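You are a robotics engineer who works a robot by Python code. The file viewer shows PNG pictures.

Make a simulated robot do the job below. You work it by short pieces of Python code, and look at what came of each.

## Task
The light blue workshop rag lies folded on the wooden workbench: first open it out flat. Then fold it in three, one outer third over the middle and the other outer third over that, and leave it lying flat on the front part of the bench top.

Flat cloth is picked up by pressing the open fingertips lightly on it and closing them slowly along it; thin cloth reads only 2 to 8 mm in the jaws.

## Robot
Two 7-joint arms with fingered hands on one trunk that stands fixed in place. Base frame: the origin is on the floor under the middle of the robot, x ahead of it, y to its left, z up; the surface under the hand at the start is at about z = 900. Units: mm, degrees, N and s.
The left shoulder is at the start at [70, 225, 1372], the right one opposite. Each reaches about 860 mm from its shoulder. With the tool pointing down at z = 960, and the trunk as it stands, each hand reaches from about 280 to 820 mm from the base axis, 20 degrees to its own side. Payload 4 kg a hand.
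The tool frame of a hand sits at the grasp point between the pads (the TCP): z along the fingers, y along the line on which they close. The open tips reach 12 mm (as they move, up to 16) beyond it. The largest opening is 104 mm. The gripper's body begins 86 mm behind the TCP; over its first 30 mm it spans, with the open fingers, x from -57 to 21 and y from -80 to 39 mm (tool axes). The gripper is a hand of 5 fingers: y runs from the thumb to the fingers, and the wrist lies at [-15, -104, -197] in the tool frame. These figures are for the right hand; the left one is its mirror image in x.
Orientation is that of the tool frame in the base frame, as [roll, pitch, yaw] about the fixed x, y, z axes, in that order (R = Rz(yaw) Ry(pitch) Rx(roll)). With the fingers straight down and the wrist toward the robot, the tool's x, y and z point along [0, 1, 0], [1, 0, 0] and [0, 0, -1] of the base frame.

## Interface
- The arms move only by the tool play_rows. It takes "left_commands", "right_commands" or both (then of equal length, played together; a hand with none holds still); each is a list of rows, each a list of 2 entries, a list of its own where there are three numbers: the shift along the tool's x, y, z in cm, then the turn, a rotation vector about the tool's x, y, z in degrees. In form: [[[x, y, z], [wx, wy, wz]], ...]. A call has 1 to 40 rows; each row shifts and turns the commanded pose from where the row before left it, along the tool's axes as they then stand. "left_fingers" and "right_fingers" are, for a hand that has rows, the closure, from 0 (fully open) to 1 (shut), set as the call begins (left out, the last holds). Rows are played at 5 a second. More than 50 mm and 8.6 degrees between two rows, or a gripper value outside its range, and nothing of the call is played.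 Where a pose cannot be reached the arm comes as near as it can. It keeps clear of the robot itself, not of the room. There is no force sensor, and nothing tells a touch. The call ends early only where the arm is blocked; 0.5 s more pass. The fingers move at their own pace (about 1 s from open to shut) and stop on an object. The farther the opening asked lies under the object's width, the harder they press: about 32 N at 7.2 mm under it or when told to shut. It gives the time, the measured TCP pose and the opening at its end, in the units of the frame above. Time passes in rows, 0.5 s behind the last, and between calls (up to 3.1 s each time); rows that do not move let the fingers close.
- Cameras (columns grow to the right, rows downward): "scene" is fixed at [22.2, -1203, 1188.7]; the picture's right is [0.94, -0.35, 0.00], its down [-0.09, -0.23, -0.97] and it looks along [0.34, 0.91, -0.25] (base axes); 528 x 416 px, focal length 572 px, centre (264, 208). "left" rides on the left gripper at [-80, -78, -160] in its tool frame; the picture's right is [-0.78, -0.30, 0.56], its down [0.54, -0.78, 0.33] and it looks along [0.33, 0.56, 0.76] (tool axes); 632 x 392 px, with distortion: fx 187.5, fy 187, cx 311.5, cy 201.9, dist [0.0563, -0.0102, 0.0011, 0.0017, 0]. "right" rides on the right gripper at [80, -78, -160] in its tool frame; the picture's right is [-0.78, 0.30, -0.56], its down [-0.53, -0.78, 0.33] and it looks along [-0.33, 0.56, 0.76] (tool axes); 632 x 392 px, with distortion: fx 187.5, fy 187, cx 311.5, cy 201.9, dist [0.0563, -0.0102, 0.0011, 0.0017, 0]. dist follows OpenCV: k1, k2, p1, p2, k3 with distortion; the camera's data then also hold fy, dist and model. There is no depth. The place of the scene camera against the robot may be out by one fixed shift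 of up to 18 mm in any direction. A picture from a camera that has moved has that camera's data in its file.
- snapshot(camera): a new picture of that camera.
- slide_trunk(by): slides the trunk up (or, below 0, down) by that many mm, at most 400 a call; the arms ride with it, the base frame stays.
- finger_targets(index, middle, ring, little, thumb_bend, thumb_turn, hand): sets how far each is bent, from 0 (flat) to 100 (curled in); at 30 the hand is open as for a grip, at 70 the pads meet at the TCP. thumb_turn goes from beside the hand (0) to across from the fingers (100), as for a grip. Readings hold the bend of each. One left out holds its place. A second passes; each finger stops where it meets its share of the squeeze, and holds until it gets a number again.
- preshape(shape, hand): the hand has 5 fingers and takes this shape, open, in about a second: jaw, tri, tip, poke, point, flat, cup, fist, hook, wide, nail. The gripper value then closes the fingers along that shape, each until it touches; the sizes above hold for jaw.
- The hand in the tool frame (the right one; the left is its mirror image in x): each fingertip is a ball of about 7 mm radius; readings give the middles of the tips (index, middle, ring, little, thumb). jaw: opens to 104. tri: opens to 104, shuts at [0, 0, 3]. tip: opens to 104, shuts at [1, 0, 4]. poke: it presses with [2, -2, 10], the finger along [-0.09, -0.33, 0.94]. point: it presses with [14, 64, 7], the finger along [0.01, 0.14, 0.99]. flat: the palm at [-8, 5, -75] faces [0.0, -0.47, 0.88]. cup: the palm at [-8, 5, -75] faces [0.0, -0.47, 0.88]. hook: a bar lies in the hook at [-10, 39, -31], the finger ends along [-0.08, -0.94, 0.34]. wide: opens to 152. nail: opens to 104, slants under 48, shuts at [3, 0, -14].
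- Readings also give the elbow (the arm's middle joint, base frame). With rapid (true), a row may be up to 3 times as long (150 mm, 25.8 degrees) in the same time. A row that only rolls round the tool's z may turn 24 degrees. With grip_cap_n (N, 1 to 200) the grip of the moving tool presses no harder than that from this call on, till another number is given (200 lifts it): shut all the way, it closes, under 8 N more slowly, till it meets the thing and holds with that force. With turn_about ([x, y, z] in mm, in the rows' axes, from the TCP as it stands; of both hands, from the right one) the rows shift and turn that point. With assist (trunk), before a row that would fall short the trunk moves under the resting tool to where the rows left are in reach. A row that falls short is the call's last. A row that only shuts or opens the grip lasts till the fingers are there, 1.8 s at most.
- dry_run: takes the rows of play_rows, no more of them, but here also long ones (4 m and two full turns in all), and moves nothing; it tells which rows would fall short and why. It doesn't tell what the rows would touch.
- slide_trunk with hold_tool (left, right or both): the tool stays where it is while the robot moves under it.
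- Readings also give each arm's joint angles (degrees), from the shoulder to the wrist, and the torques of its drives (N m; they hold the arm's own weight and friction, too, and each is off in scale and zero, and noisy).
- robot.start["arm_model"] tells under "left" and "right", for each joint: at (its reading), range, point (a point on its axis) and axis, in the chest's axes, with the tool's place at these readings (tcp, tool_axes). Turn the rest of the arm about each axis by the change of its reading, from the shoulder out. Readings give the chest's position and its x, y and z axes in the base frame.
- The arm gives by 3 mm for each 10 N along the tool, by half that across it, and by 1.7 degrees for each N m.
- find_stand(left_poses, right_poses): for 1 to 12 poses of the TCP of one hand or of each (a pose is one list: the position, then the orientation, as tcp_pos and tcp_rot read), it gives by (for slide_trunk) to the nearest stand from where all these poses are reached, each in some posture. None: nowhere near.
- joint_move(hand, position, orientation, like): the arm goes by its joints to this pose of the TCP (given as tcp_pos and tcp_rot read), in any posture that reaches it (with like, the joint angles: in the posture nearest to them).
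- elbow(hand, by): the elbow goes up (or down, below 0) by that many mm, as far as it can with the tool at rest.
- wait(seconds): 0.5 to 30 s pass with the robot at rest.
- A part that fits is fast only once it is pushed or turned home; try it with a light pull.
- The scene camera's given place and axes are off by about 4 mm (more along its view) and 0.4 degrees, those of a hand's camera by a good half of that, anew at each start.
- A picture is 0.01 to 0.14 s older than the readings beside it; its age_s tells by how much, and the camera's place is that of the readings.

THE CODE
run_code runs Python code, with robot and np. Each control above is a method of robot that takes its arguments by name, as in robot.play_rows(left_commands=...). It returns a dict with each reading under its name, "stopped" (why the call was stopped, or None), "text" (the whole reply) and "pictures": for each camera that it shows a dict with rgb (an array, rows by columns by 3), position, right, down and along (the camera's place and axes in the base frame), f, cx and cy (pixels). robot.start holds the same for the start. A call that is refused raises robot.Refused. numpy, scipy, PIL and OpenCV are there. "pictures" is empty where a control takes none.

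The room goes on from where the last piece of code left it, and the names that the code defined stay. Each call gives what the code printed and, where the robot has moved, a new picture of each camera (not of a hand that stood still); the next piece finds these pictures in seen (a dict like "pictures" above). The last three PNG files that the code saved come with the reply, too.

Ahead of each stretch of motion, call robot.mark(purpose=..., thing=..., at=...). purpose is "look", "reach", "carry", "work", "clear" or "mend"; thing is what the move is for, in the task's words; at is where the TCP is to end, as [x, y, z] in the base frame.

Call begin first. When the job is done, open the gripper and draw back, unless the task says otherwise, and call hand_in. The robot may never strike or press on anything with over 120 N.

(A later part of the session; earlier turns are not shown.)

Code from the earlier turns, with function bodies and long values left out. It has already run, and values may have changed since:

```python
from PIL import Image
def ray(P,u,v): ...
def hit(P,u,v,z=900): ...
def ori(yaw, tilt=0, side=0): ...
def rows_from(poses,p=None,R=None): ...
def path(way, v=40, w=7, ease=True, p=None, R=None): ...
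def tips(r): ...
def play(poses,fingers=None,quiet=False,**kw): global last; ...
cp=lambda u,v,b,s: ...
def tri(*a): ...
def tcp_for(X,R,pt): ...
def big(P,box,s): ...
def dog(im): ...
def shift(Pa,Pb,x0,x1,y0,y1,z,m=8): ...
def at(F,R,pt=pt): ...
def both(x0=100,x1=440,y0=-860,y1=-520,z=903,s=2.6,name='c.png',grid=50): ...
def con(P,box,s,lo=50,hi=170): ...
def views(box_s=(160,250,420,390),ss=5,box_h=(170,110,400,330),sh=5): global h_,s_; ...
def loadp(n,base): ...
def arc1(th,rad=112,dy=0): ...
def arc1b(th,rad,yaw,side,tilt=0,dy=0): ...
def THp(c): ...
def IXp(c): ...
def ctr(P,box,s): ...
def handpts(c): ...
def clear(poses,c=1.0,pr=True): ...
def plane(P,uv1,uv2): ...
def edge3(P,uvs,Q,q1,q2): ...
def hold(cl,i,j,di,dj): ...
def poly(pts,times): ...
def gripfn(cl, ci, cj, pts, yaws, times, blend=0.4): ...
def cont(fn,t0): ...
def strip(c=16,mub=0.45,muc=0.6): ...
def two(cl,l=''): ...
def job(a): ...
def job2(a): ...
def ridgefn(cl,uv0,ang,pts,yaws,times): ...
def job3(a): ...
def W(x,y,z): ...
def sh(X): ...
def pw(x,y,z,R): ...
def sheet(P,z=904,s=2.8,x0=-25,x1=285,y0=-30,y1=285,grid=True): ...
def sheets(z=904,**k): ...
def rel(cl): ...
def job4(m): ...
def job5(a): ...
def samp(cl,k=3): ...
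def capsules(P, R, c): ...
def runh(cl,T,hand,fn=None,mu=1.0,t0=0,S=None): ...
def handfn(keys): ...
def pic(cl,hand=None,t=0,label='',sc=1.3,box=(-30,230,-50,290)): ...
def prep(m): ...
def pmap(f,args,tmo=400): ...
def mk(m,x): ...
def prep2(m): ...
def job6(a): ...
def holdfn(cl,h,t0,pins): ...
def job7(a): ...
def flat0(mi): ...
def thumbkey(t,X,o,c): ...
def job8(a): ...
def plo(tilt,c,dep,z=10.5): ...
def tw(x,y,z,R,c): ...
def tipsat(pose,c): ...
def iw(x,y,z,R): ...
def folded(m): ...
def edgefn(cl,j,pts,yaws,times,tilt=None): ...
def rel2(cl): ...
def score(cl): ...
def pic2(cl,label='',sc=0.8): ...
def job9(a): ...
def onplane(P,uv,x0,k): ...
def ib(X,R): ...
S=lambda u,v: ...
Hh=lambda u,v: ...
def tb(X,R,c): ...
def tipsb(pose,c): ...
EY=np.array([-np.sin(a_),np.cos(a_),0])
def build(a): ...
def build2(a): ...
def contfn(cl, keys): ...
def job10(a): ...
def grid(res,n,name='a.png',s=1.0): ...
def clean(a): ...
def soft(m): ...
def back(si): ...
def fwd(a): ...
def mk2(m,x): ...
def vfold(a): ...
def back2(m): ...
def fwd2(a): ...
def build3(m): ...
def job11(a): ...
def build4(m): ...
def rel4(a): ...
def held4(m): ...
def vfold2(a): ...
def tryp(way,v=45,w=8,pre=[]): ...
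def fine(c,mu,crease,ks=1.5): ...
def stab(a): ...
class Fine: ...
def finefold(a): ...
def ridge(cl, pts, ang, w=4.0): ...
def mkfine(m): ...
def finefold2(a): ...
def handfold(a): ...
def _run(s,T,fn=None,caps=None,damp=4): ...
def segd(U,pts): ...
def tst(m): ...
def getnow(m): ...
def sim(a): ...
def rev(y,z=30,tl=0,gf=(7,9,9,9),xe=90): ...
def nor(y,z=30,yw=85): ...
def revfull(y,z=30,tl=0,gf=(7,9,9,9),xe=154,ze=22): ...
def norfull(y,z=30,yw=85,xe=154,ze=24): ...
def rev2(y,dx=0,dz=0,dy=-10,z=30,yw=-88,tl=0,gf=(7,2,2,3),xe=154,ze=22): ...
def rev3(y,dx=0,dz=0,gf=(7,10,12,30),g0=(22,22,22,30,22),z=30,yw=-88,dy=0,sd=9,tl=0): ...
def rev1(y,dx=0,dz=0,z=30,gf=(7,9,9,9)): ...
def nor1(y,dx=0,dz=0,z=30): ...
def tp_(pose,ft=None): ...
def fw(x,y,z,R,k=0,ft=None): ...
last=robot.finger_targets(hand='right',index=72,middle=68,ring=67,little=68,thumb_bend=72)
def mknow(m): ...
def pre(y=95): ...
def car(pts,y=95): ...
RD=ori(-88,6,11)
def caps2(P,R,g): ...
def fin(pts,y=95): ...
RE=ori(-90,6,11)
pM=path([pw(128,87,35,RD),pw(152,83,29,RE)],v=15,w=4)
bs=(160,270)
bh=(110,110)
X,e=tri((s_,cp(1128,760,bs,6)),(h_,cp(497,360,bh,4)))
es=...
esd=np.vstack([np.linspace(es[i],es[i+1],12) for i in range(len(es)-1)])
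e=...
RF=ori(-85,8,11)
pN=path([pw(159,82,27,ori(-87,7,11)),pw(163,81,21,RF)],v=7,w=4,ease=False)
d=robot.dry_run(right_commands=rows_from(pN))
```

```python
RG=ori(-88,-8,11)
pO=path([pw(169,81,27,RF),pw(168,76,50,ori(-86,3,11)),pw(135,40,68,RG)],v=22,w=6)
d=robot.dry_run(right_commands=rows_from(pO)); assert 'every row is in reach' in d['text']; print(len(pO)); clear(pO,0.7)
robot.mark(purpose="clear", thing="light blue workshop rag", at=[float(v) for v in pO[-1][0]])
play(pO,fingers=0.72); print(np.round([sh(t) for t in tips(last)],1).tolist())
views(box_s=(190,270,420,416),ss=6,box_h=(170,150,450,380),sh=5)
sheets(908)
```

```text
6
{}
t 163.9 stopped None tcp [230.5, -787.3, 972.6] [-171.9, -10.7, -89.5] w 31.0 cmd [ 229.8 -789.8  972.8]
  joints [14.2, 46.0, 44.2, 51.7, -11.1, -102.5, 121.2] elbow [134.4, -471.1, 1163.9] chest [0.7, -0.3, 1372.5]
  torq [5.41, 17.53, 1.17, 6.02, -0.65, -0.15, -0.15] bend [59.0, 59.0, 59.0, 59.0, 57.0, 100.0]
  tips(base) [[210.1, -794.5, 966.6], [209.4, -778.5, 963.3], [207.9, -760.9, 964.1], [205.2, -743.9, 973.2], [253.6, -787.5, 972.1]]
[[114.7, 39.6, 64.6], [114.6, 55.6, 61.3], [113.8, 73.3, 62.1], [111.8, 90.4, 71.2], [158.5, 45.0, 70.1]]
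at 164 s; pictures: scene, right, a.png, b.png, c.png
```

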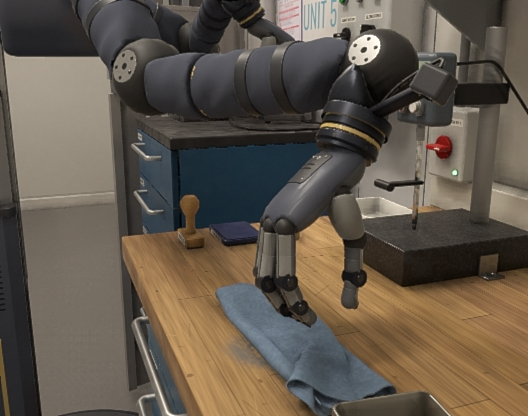

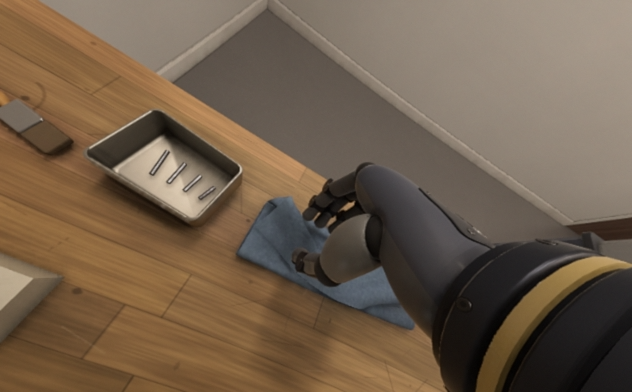

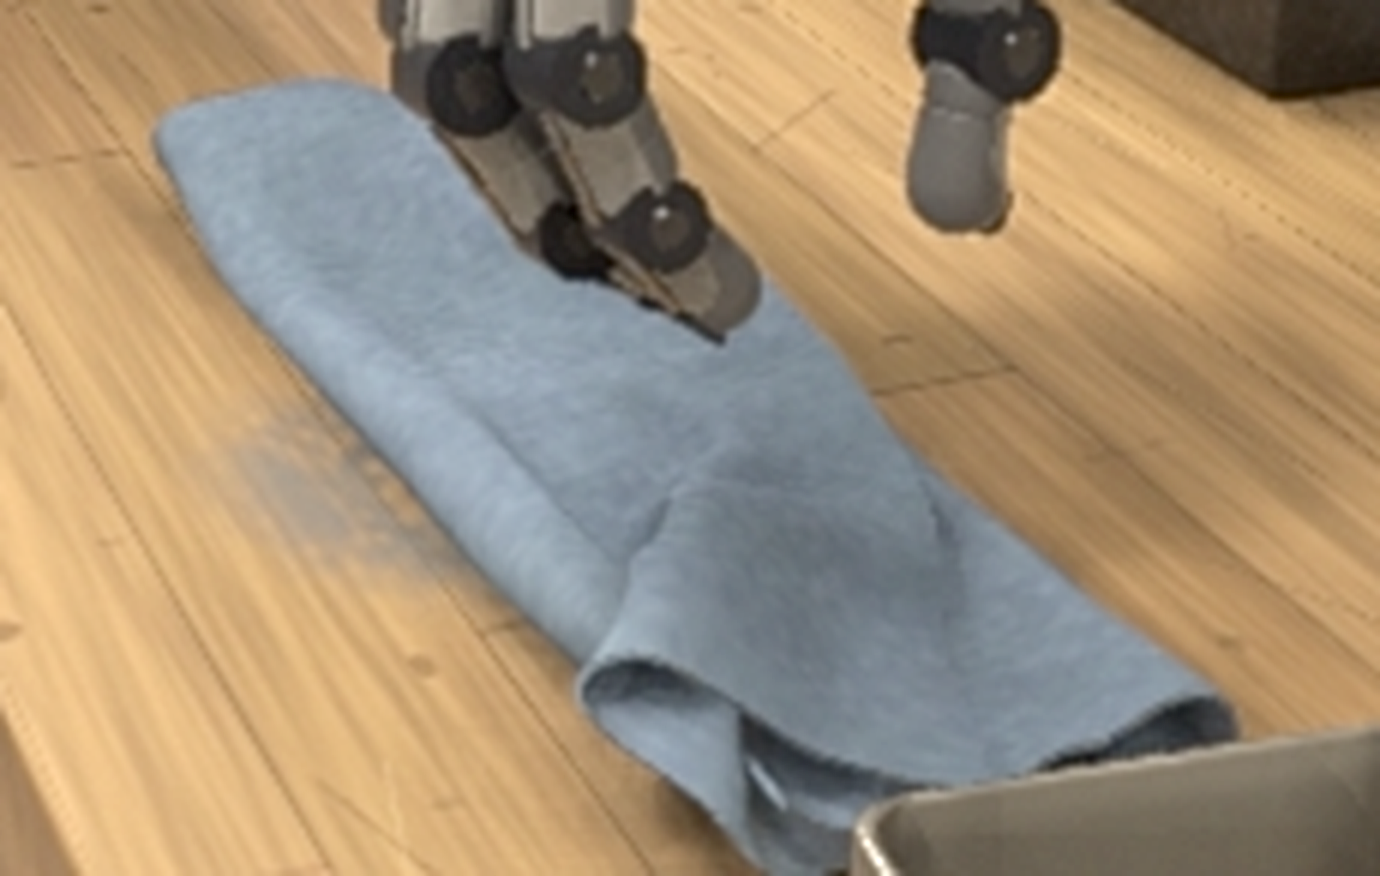

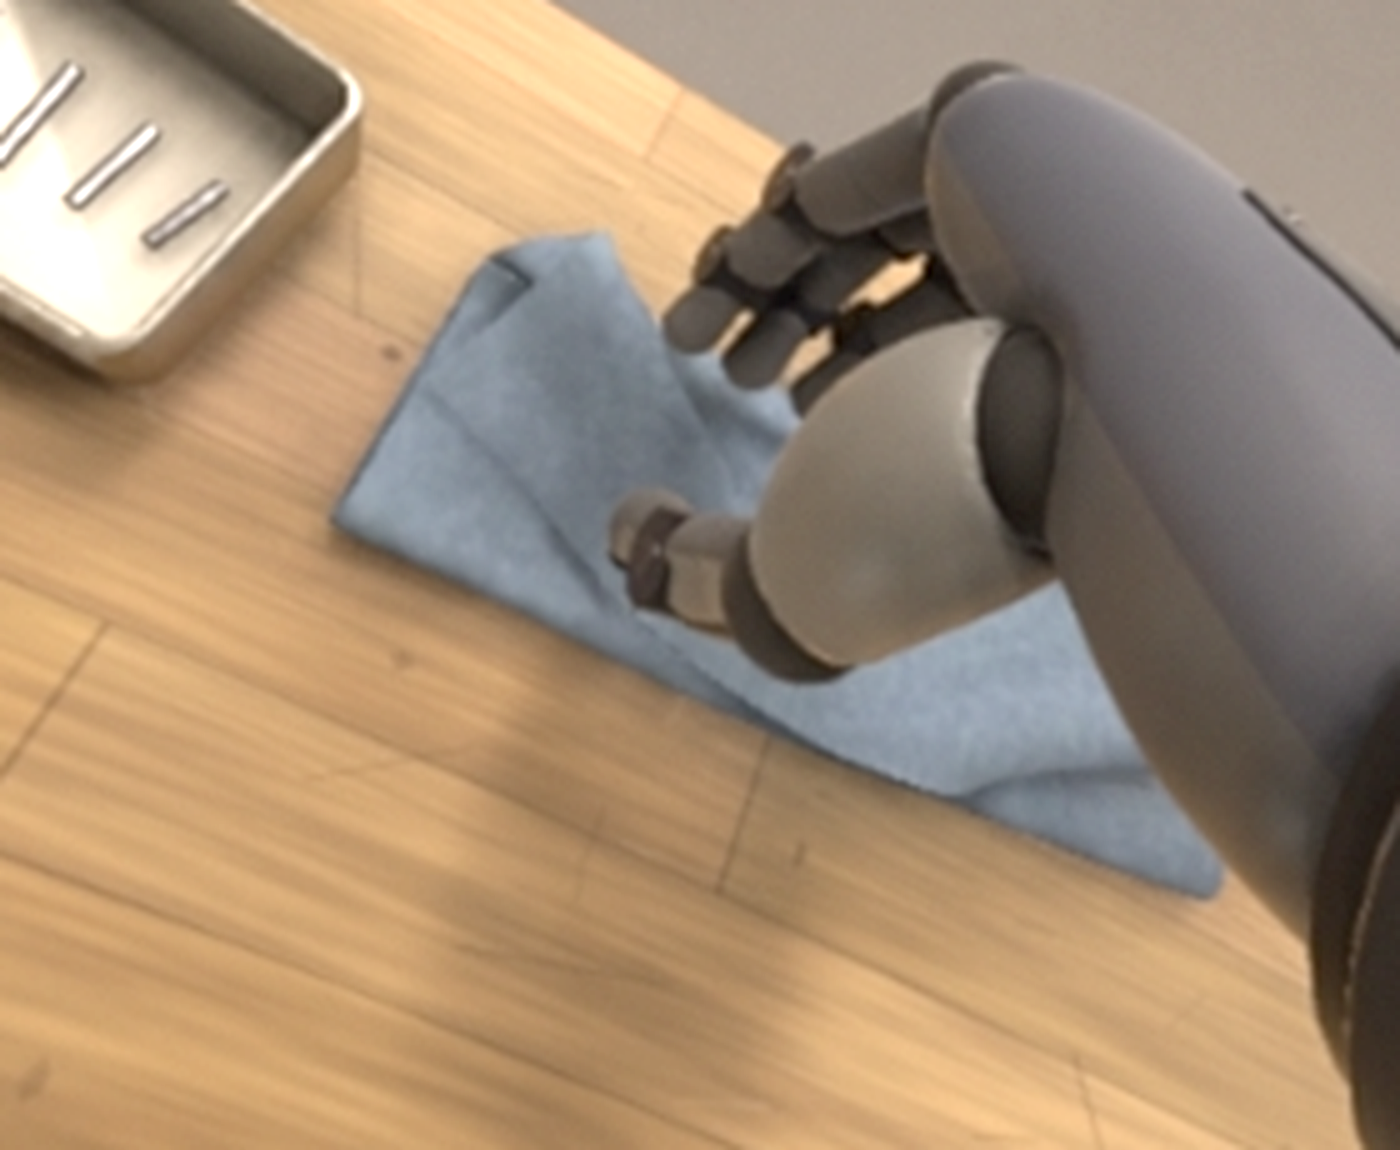

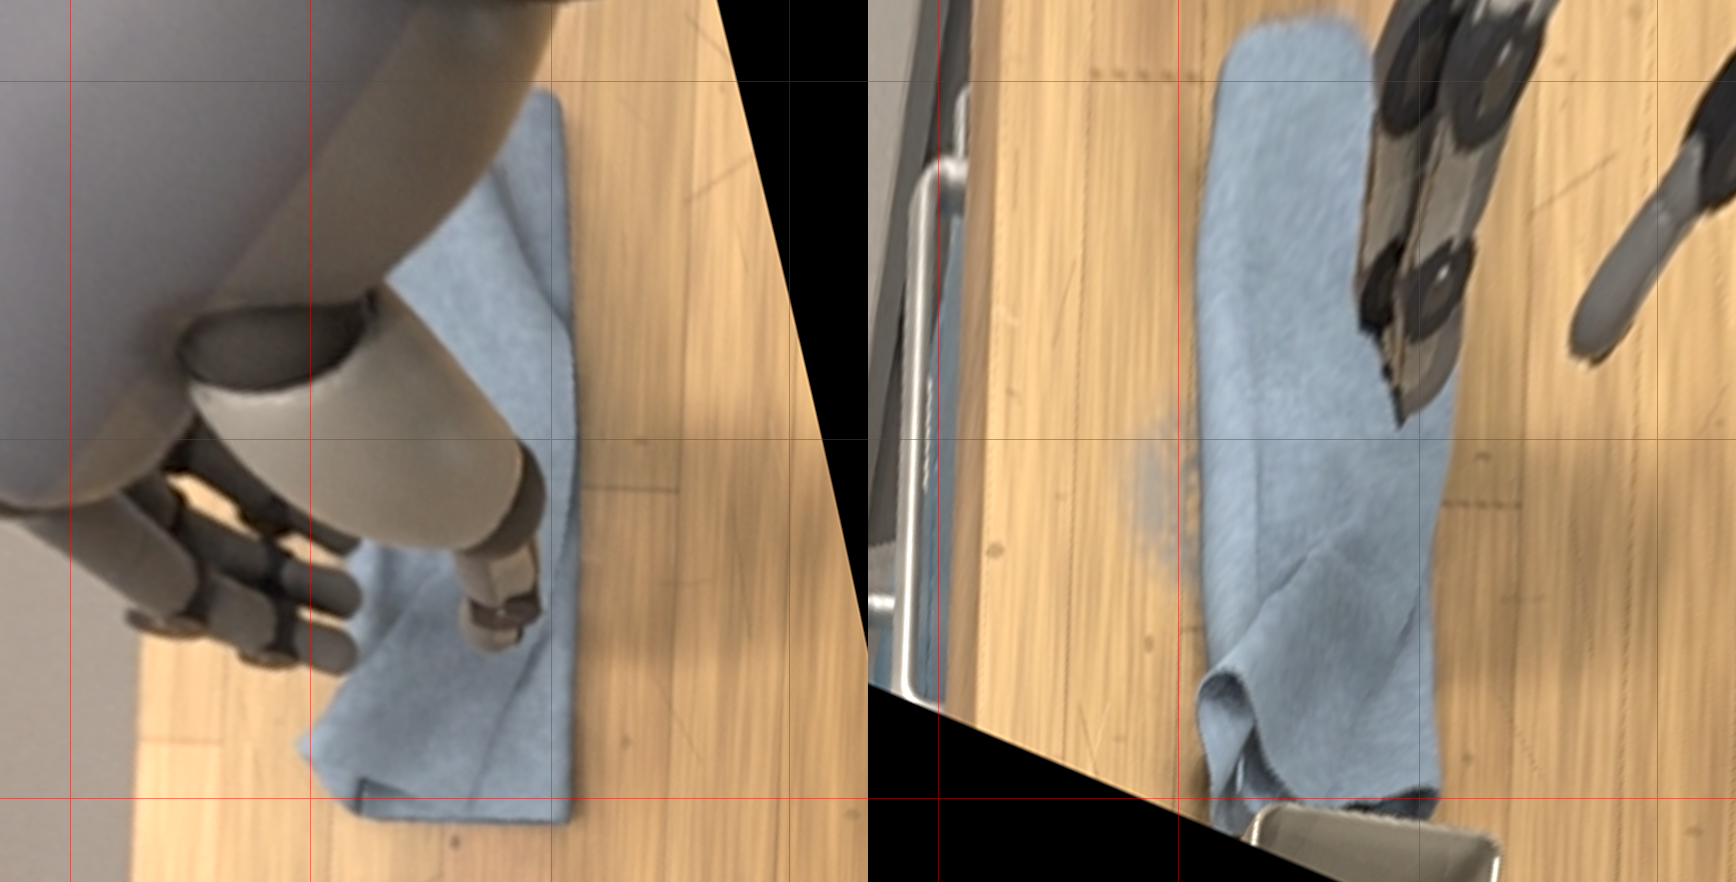

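```python
Image.fromarray(con(h_,(225,185,335,295),11,50,165)).save('a.png')
Image.fromarray(con(s_,(275,335,400,416),11,40,175)).save('b.png')
Image.fromarray(con(h_,(320,255,425,340),11,50,160)).save('c.png')
```

```text
at 164 s; pictures: a.png, b.png, c.png
```

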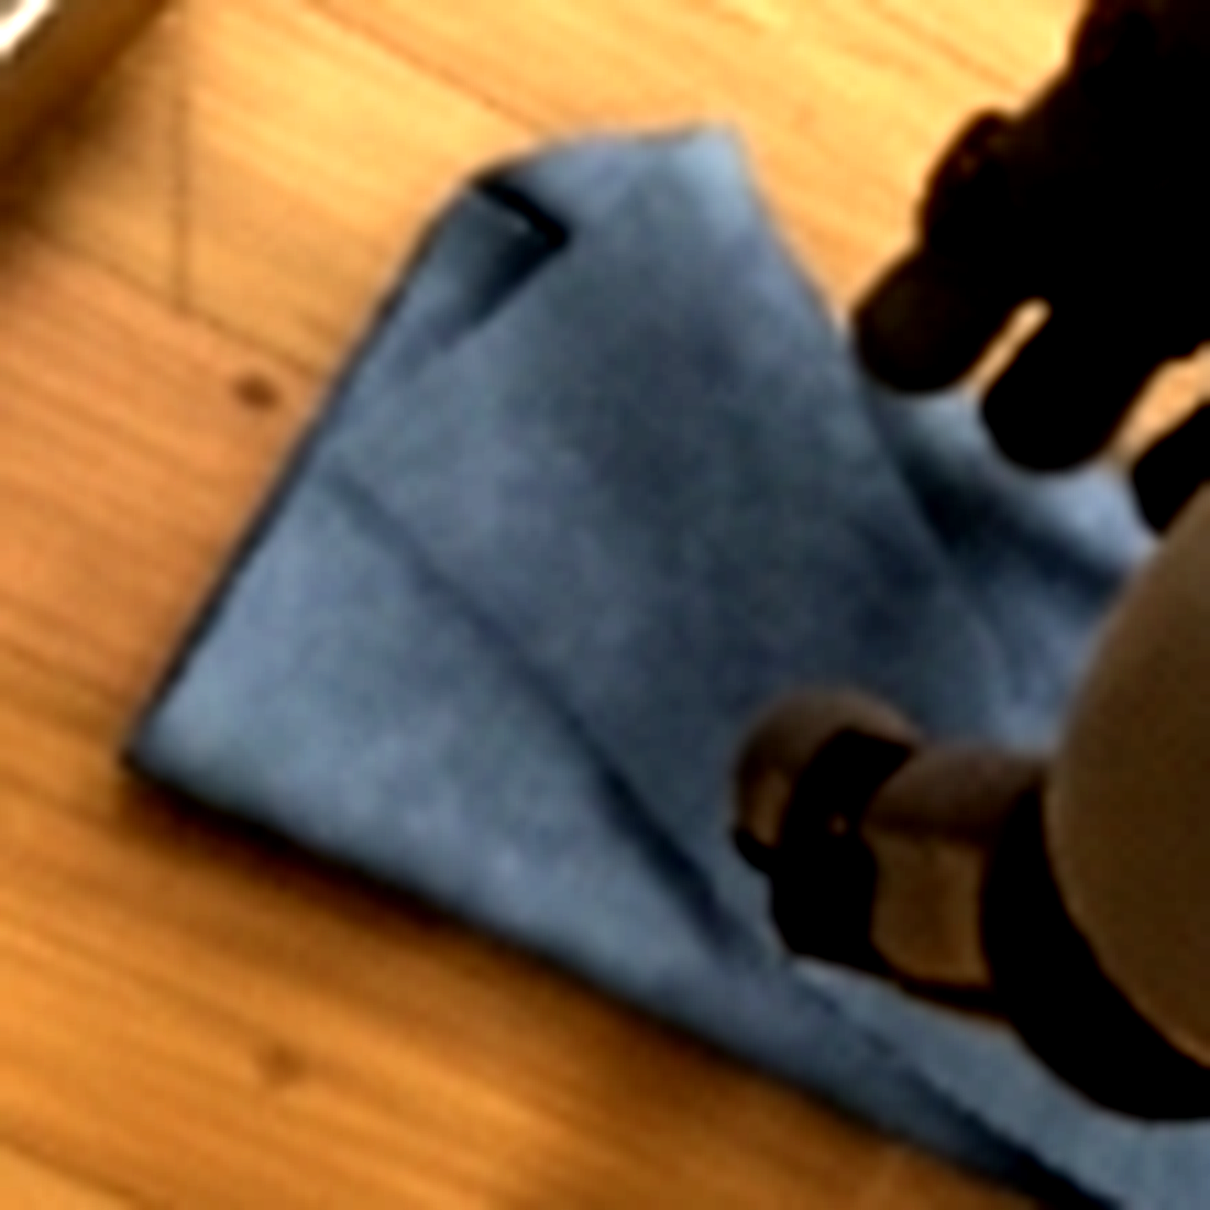

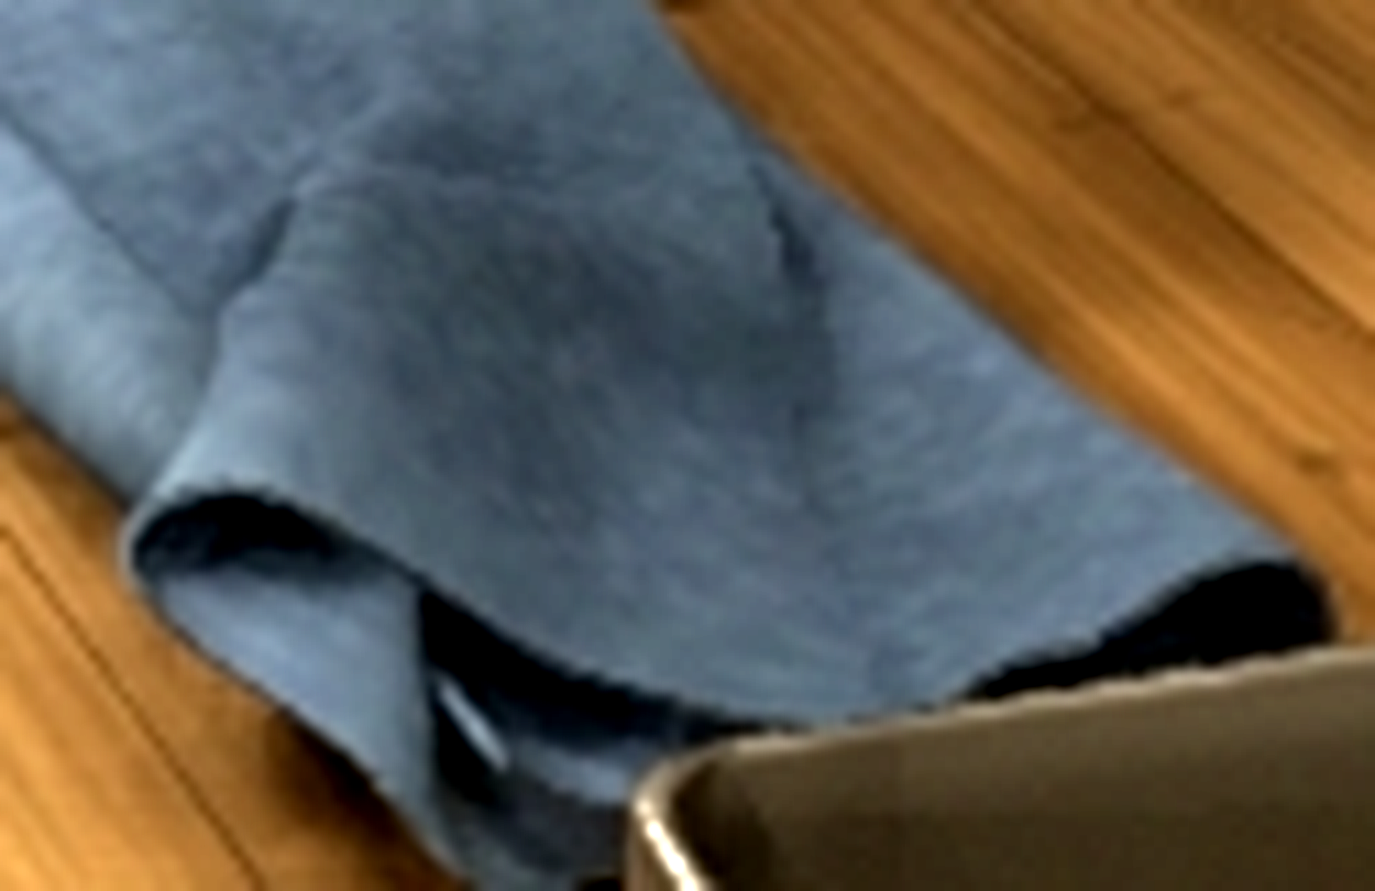

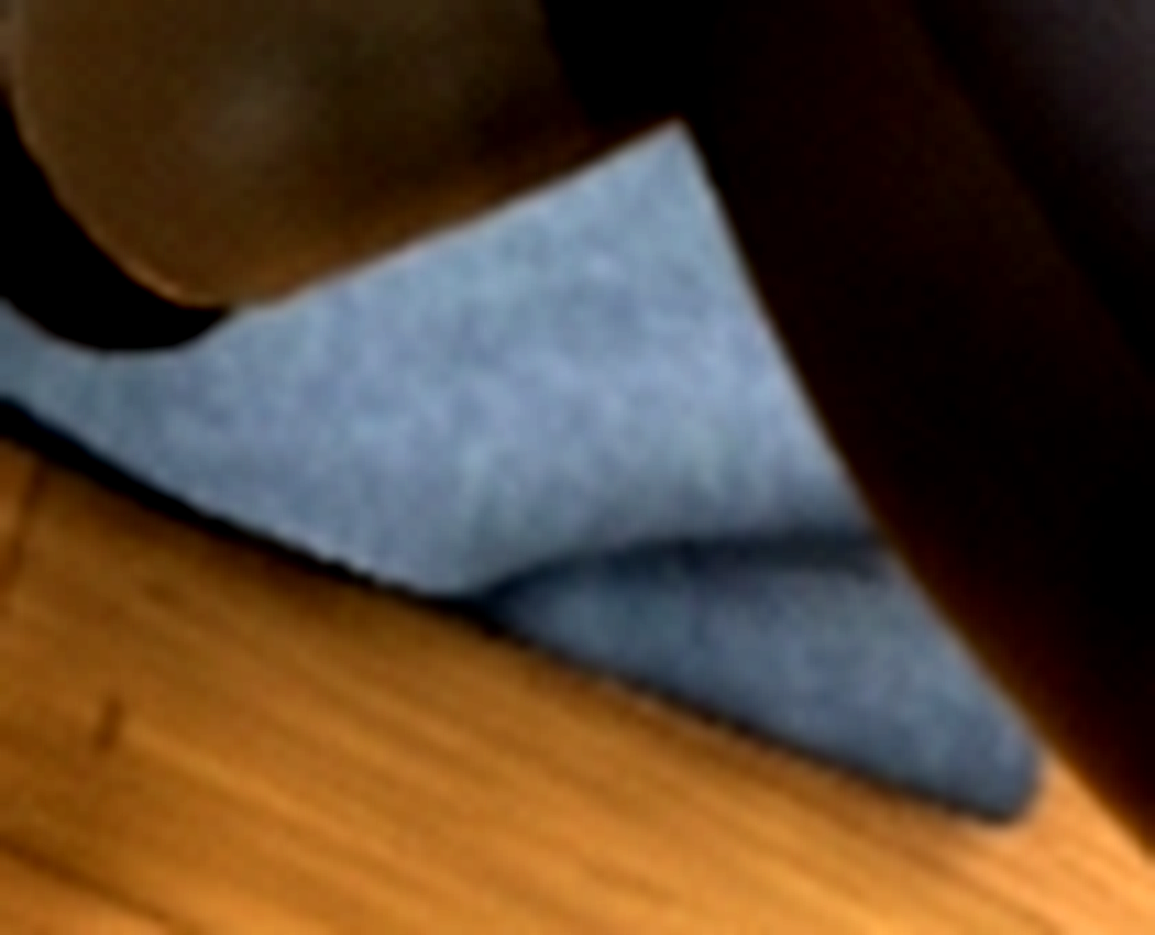

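```python
bs=(275,335); bh=(225,185)
es=[cp(*q,bs,11) for q in [(880,725),(760,718),(640,690),(520,645),(420,580),(330,520),(240,488),(170,505),(128,555),(150,610),(260,690),(380,780),(440,860)]]
esd=np.vstack([np.linspace(es[i],es[i+1],12) for i in range(len(es)-1)])
for q in [(320,460),(450,345),(565,245),(640,170),(700,128),(730,130),(600,140),(520,158),(480,182)]:
    q=cp(*q,bh,11); c=[tri((s_,u),(h_,q)) for u in esd]; e=np.array([r[1][0]+r[1][1] for r in c])
    ks=sorted([k for k in range(1,len(e)-1) if e[k]<=e[k-1] and e[k]<=e[k+1]],key=lambda k:e[k])
    print([(sh(c[k][0]).round().tolist(),round(float(e[k]),1)) for k in ks][:2])
print('edge',[sh(hit(h_,*cp(*q,bh,11),z=z)).round().tolist() for q,z in [((320,460),907),((500,635),908),((640,810),911),((740,945),912),((950,1100),914),((130,760),907),((440,205),905)]])
print('ridge',[sh(hit(h_,*cp(*q,bh,11),z=z)).round().tolist() for q,z in [((735,135),925),((840,330),922),((930,520),918),((1000,680),914)]])
print('far',[sh(hit(h_,*cp(*q,(320,255),11),z=z)).round().tolist() for q,z in [((200,510),915),((450,597),916),((600,555),915),((870,535),915),((1010,820),910),((1040,760),915)]])
```

```text
[([135.0, -2.0, 3.0], 14.0), ([131.0, 1.0, 4.0], 23.4)]
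[([123.0, 1.0, 8.0], 0.2), ([125.0, -1.0, 8.0], 4.2)]
[([108.0, 7.0, 15.0], 0.2), ([103.0, 8.0, -1.0], 0.2)]
[([93.0, 11.0, 9.0], 0.2), ([99.0, 10.0, 23.0], 0.4)]
[([92.0, 14.0, 26.0], 0.2), ([86.0, 15.0, 15.0], 0.4)]
[([85.0, 18.0, 15.0], 0.0), ([85.0, 18.0, 15.0], 0.0)]
[([98.0, 5.0, 24.0], 0.2), ([93.0, 5.0, 11.0], 0.2)]
[([98.0, -2.0, 6.0], 0.2), ([104.0, -2.0, 21.0], 0.4)]
[([108.0, -5.0, 19.0], 0.0), ([106.0, -4.0, 20.0], 3.2)]
edge [[141.0, -6.0, 5.0], [150.0, 21.0, 6.0], [162.0, 43.0, 9.0], [170.0, 60.0, 10.0], [176.0, 88.0, 12.0], [178.0, -8.0, 5.0], [107.0, -8.0, 3.0]]
ridge [[89.0, 19.0, 23.0], [104.0, 40.0, 20.0], [119.0, 60.0, 16.0], [132.0, 77.0, 12.0]]
far [[181.0, 128.0, 13.0], [178.0, 160.0, 14.0], [167.0, 180.0, 13.0], [152.0, 217.0, 13.0], [174.0, 247.0, 8.0], [167.0, 246.0, 13.0]]
at 164 s; pictures: none, as the robot has not moved
```

```python
FT=np.array(last['right_fingertips'])
way=[fw(93,19,42,ori(-108,-8,12)),fw(94,17,31,ori(-108,-8,12)),fw(108,11,21,ori(-102,-8,11)),fw(126,5,14.5,ori(-94,-8,9))]
pP=path(way,v=13,w=6)
for q in pP: t=tp_(q); print(t[0],t[1],t[2],t[3],t[4])
d=robot.dry_run(right_commands=rows_from(pP)); print(d['text'][:200]); clear(pP,0.72)
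```

```text
[109.1  33.4  63.7] [109.7  49.3  60.3] [109.8  67.   61. ] [108.5  84.3  69.9] [153.1  36.8  69.1]
[101.7  27.3  59.8] [103.7  43.1  56.3] [105.1  60.8  56.9] [105.3  78.1  65.8] [145.8  27.1  65.2]
[95.9 22.2 53.1] [99.3 37.8 49.5] [102.5  55.2  50.1] [104.4  72.5  58.9] [139.8  17.8  58.5]
[93.2 19.4 44.9] [98.1 34.6 41.3] [102.9  51.6  41.8] [106.5  68.7  50.5] [136.5  10.8  50.3]
[93.5 17.5 33.9] [98.9 32.5 30.3] [104.3  49.4  30.7] [108.4  66.3  39.4] [136.5   7.6  39.3]
[99.5 14.  25.3] [104.1  29.2  21.8] [108.5  46.4  22.4] [111.7  63.5  31.2] [142.9   6.3  30.7]
[110.9   9.9  19.6] [114.3  25.5  16.4] [117.4  42.9  17.2] [119.2  60.1  26.3] [154.8   5.5  25.1]
[120.5   6.6  15.9] [122.7  22.5  13. ] [124.5  40.1  14.1] [124.9  57.2  23.6] [164.6   5.6  21.5]
[126.    5.   14.5] [127.5  21.   11.7] [128.5  38.6  13. ] [128.2  55.6  22.6] [170.1   5.7  20.2]
right hand would fall short: row 5, 6, 7, 9 (row 5: the arm is stretched; short by 10.0 mm and 2.0 degrees; the last pose is in reach with the trunk moved by -100.0 mm; with assist the robot looks for
{'tray': (43, (6, 22.060000000000002, 4))}
at 164 s; pictures: scene
```

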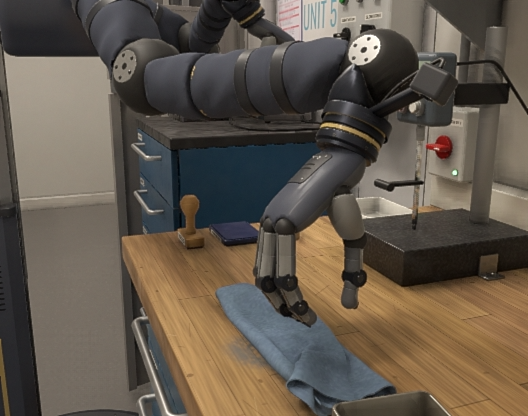

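```python
for y0,y1,tl,s0,s1 in [(-100,-90,-8,14,11),(-100,-90,-14,14,11),(-104,-92,-16,15,11),(-96,-86,-10,14,11),(-100,-90,-18,14,11)]:
    way=[fw(93,19,42,ori(y0,tl,s0)),fw(94,17,31,ori(y0,tl,s0)),fw(108,11,21,ori((y0+y1)/2,tl,(s0+s1)/2)),fw(126,5,15,ori(y1,tl,s1))]
    pP=path(way,v=13,w=6); d=robot.dry_run(right_commands=rows_from(pP)); print(y0,y1,tl,s0,s1,d['text'][:110].replace('\n',' '))
```

```text
-100 -90 -8 14 11 right hand would fall short: row 8 (row 8: the arm is stretched; short by 8.0 mm and 2.0 degrees; the last pos
-100 -90 -14 14 11 every row is in reach right fingertips at the last pose, as now bent (base frame): [[223.0, -827.0, 917.0], [2
-104 -92 -16 15 11 every row is in reach right fingertips at the last pose, as now bent (base frame): [[223.0, -827.0, 917.0], [2
-96 -86 -10 14 11 every row is in reach right fingertips at the last pose, as now bent (base frame): [[223.0, -827.0, 917.0], [2
-100 -90 -18 14 11 every row is in reach right fingertips at the last pose, as now bent (base frame): [[223.0, -827.0, 917.0], [2
at 164 s; pictures: scene
```

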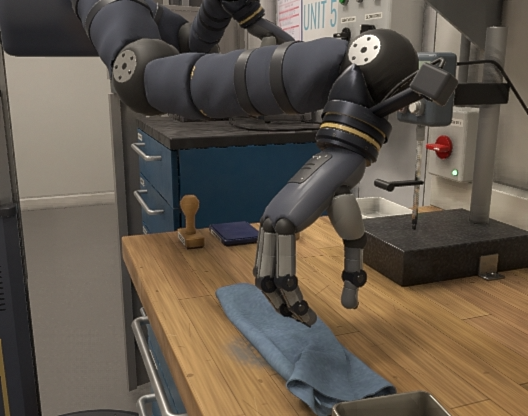

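```python
way=[fw(90,19,41,ori(-96,-10,14)),fw(90,17,30,ori(-96,-10,14)),fw(105,11,20,ori(-91,-10,12.5)),fw(124,5,14.5,ori(-86,-10,11))]
pP=path(way,v=12,w=6); d=robot.dry_run(right_commands=rows_from(pP)); assert 'every row is in reach' in d['text']; print(len(pP)); clear(pP,0.72)
robot.mark(purpose="work", thing="light blue workshop rag", at=[float(v) for v in pP[-1][0]])
play(pP); print(np.round([sh(t) for t in tips(last)],1).tolist())
views(box_s=(240,310,420,416),ss=7,box_h=(215,130,405,300),sh=6)
```

```text
9
{'tray': (43, (6, 22.060000000000002, 4))}
t 166.1 stopped None tcp [240.7, -820.7, 922.9] [-169.8, -10.7, -88.0] w 31.0 cmd [ 240.7 -820.8  923.2]
  joints [28.2, 52.1, 38.0, 22.2, -13.9, -82.1, 122.6] elbow [173.3, -494.3, 1211.2] chest [0.7, -0.0, 1372.5]
  torq [6.36, 16.91, 0.27, 5.97, -0.54, -0.17, -0.24] bend [59.0, 59.0, 59.0, 59.0, 57.0, 100.0]
  tips(base) [[220.7, -828.6, 916.2], [219.5, -812.2, 913.6], [217.6, -795.1, 913.6], [214.0, -778.1, 922.6], [263.8, -820.1, 923.2]]
[[124.0, 5.2, 14.2], [123.4, 21.6, 11.6], [122.2, 38.8, 11.6], [119.3, 55.9, 20.6], [167.4, 12.0, 21.2]]
at 166 s; pictures: scene, right, a.png, b.png
```

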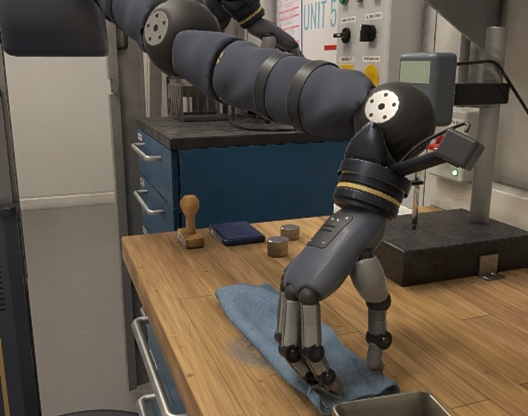

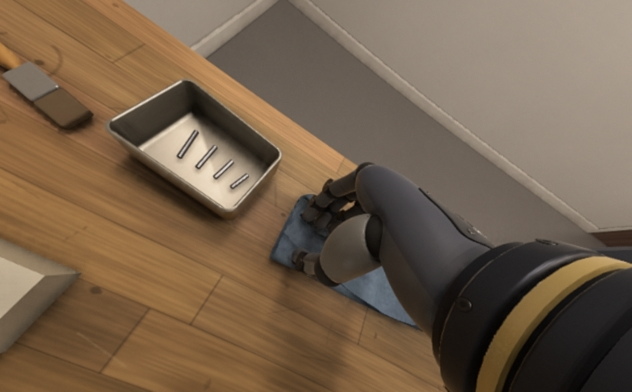

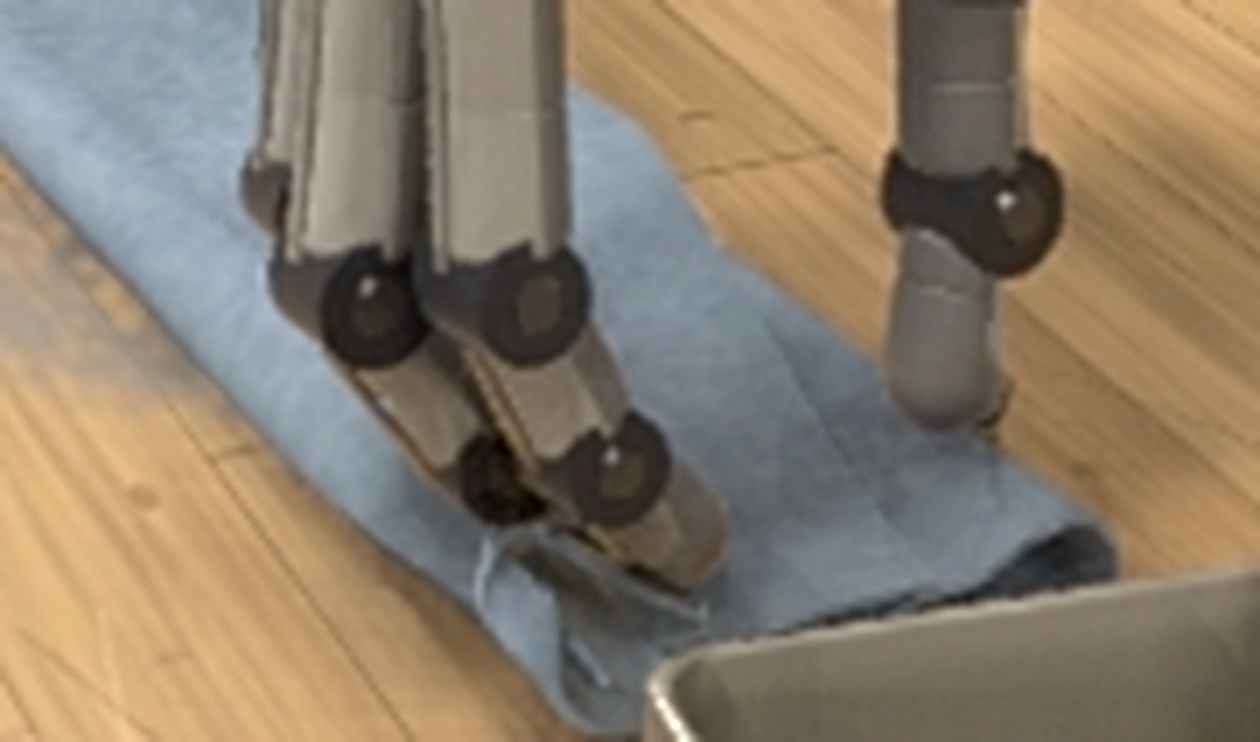

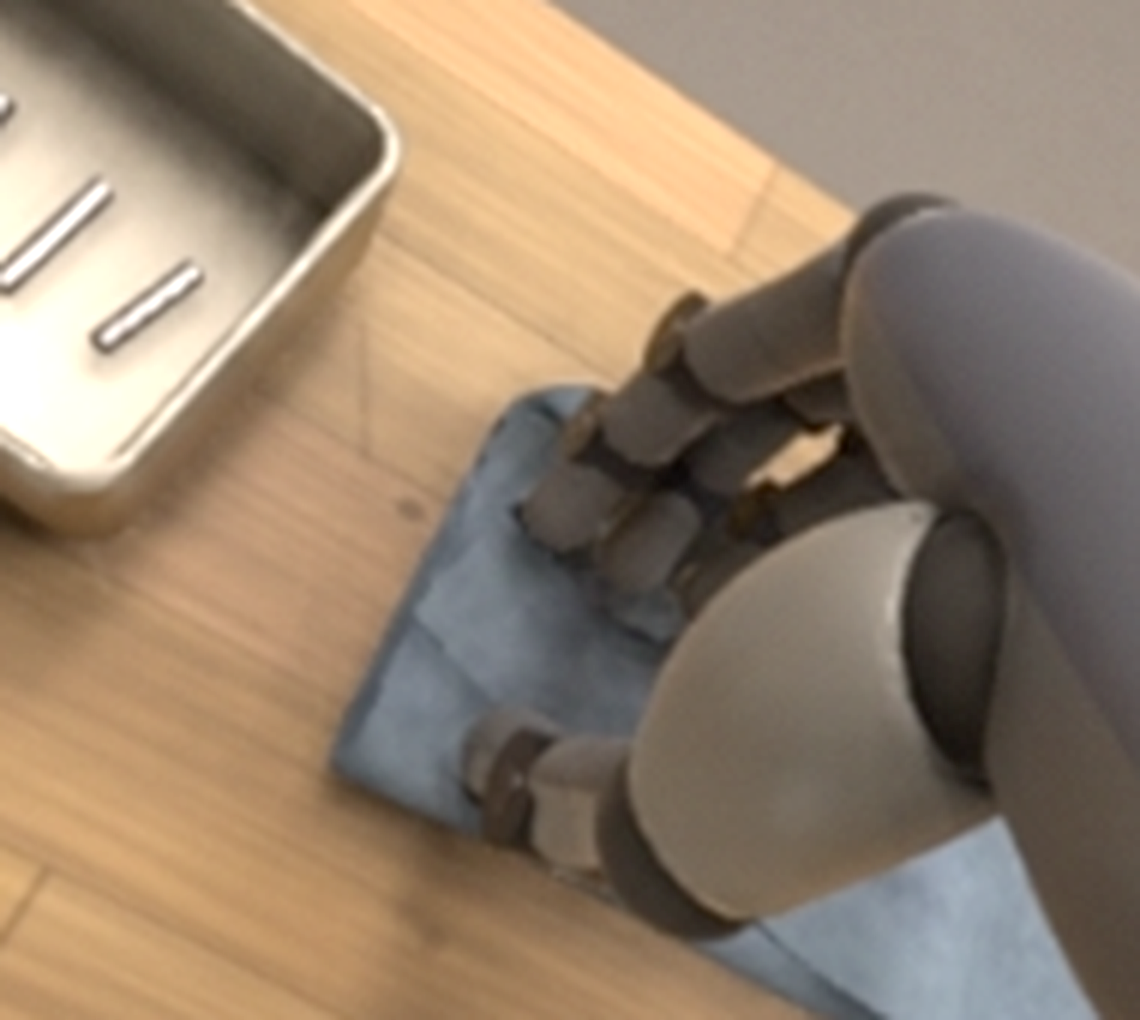

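```python
bh=(215,130)
print([ (n,sh(hit(h_,*cp(*q,bh,6),z=z)).round().tolist()) for n,q,z in [('C',(412,615),909),('edge',(500,705),909),('firstfold',(333,765),907),('B',(520,402),906),('apex',(565,386),910),('edge',(760,925),912),('edge',(880,1015),914)]])
Image.fromarray(con(s_,(285,365,400,416),12,30,160)).save('a.png')
Image.fromarray(con(h_,(265,185,335,270),13,30,150)).save('b.png')
```

```text
[('C', [156.0, -9.0, 7.0]), ('edge', [162.0, 12.0, 7.0]), ('firstfold', [183.0, -9.0, 5.0]), ('B', [109.0, -9.0, 4.0]), ('apex', [104.0, -3.0, 8.0]), ('edge', [176.0, 69.0, 10.0]), ('edge', [180.0, 94.0, 12.0])]
at 166 s; pictures: a.png, b.png
```

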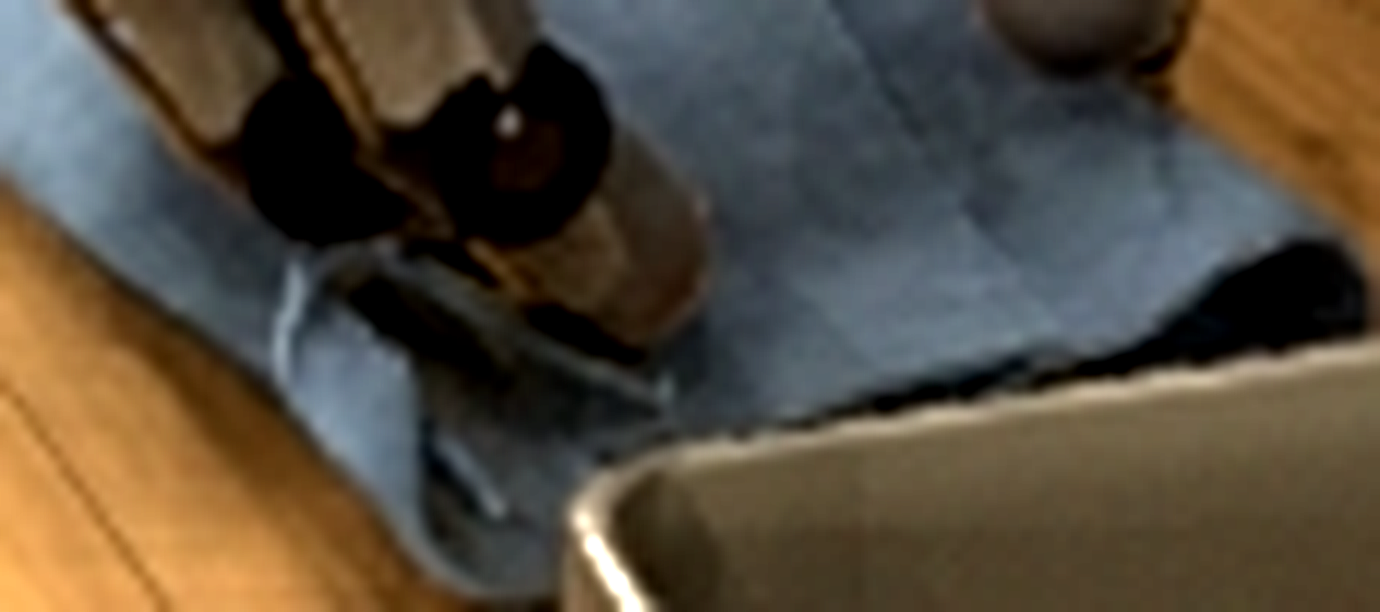

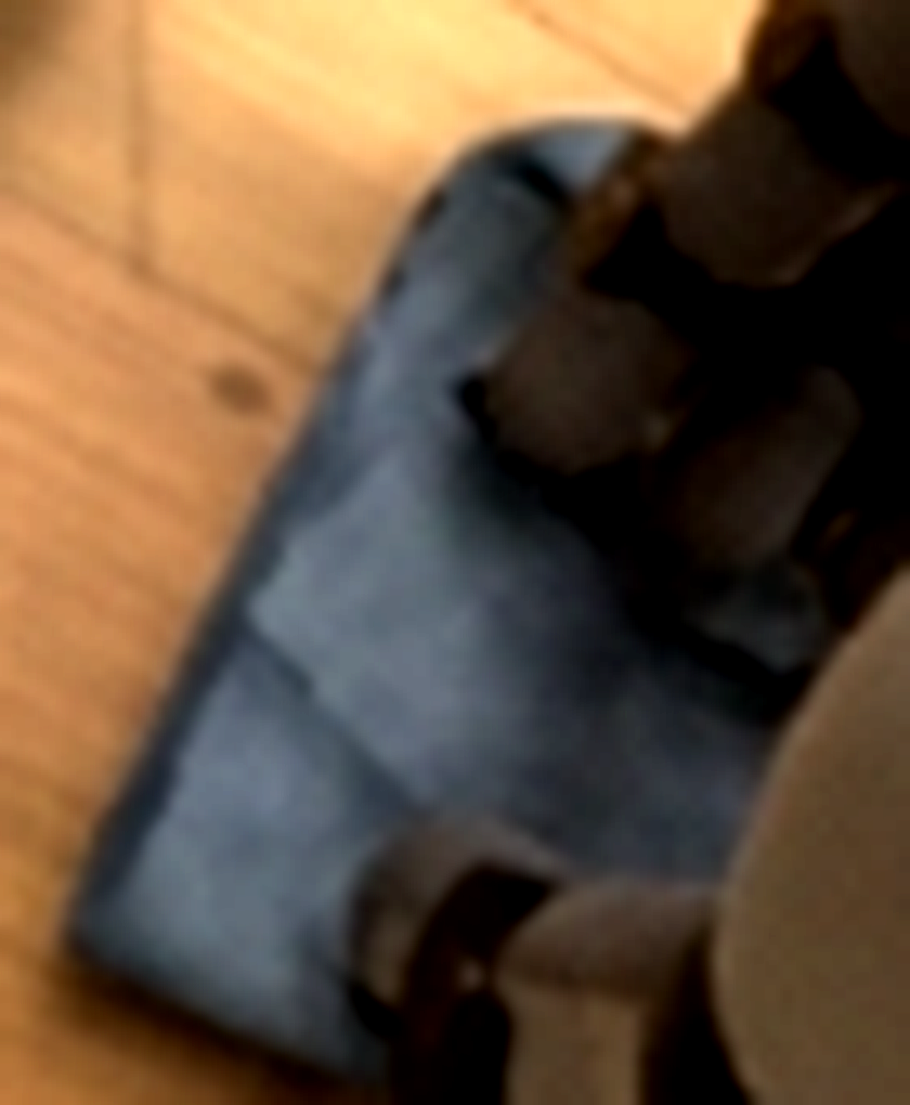

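```python
RH=ori(-86,-10,11)
pQ=path([fw(126,5,24,RH),fw(115,6,36,RH),fw(100,8,37,RH)],v=12,w=6); d=robot.dry_run(right_commands=rows_from(pQ)); assert 'every row is in reach' in d['text']; print(len(pQ))
robot.mark(purpose="work", thing="light blue workshop rag", at=[float(v) for v in pQ[-1][0]])
play(pQ,quiet=True); print(np.round([sh(t) for t in tips(last)],1).tolist())
views(box_s=(250,335,405,416),ss=8,box_h=(240,165,370,290),sh=8)
```

```text
5
[[101.0, 9.0, 36.4], [100.3, 25.4, 33.8], [99.1, 42.6, 33.8], [96.2, 59.6, 42.8], [144.3, 15.7, 43.4]]
at 167 s; pictures: scene, right, a.png, b.png
```

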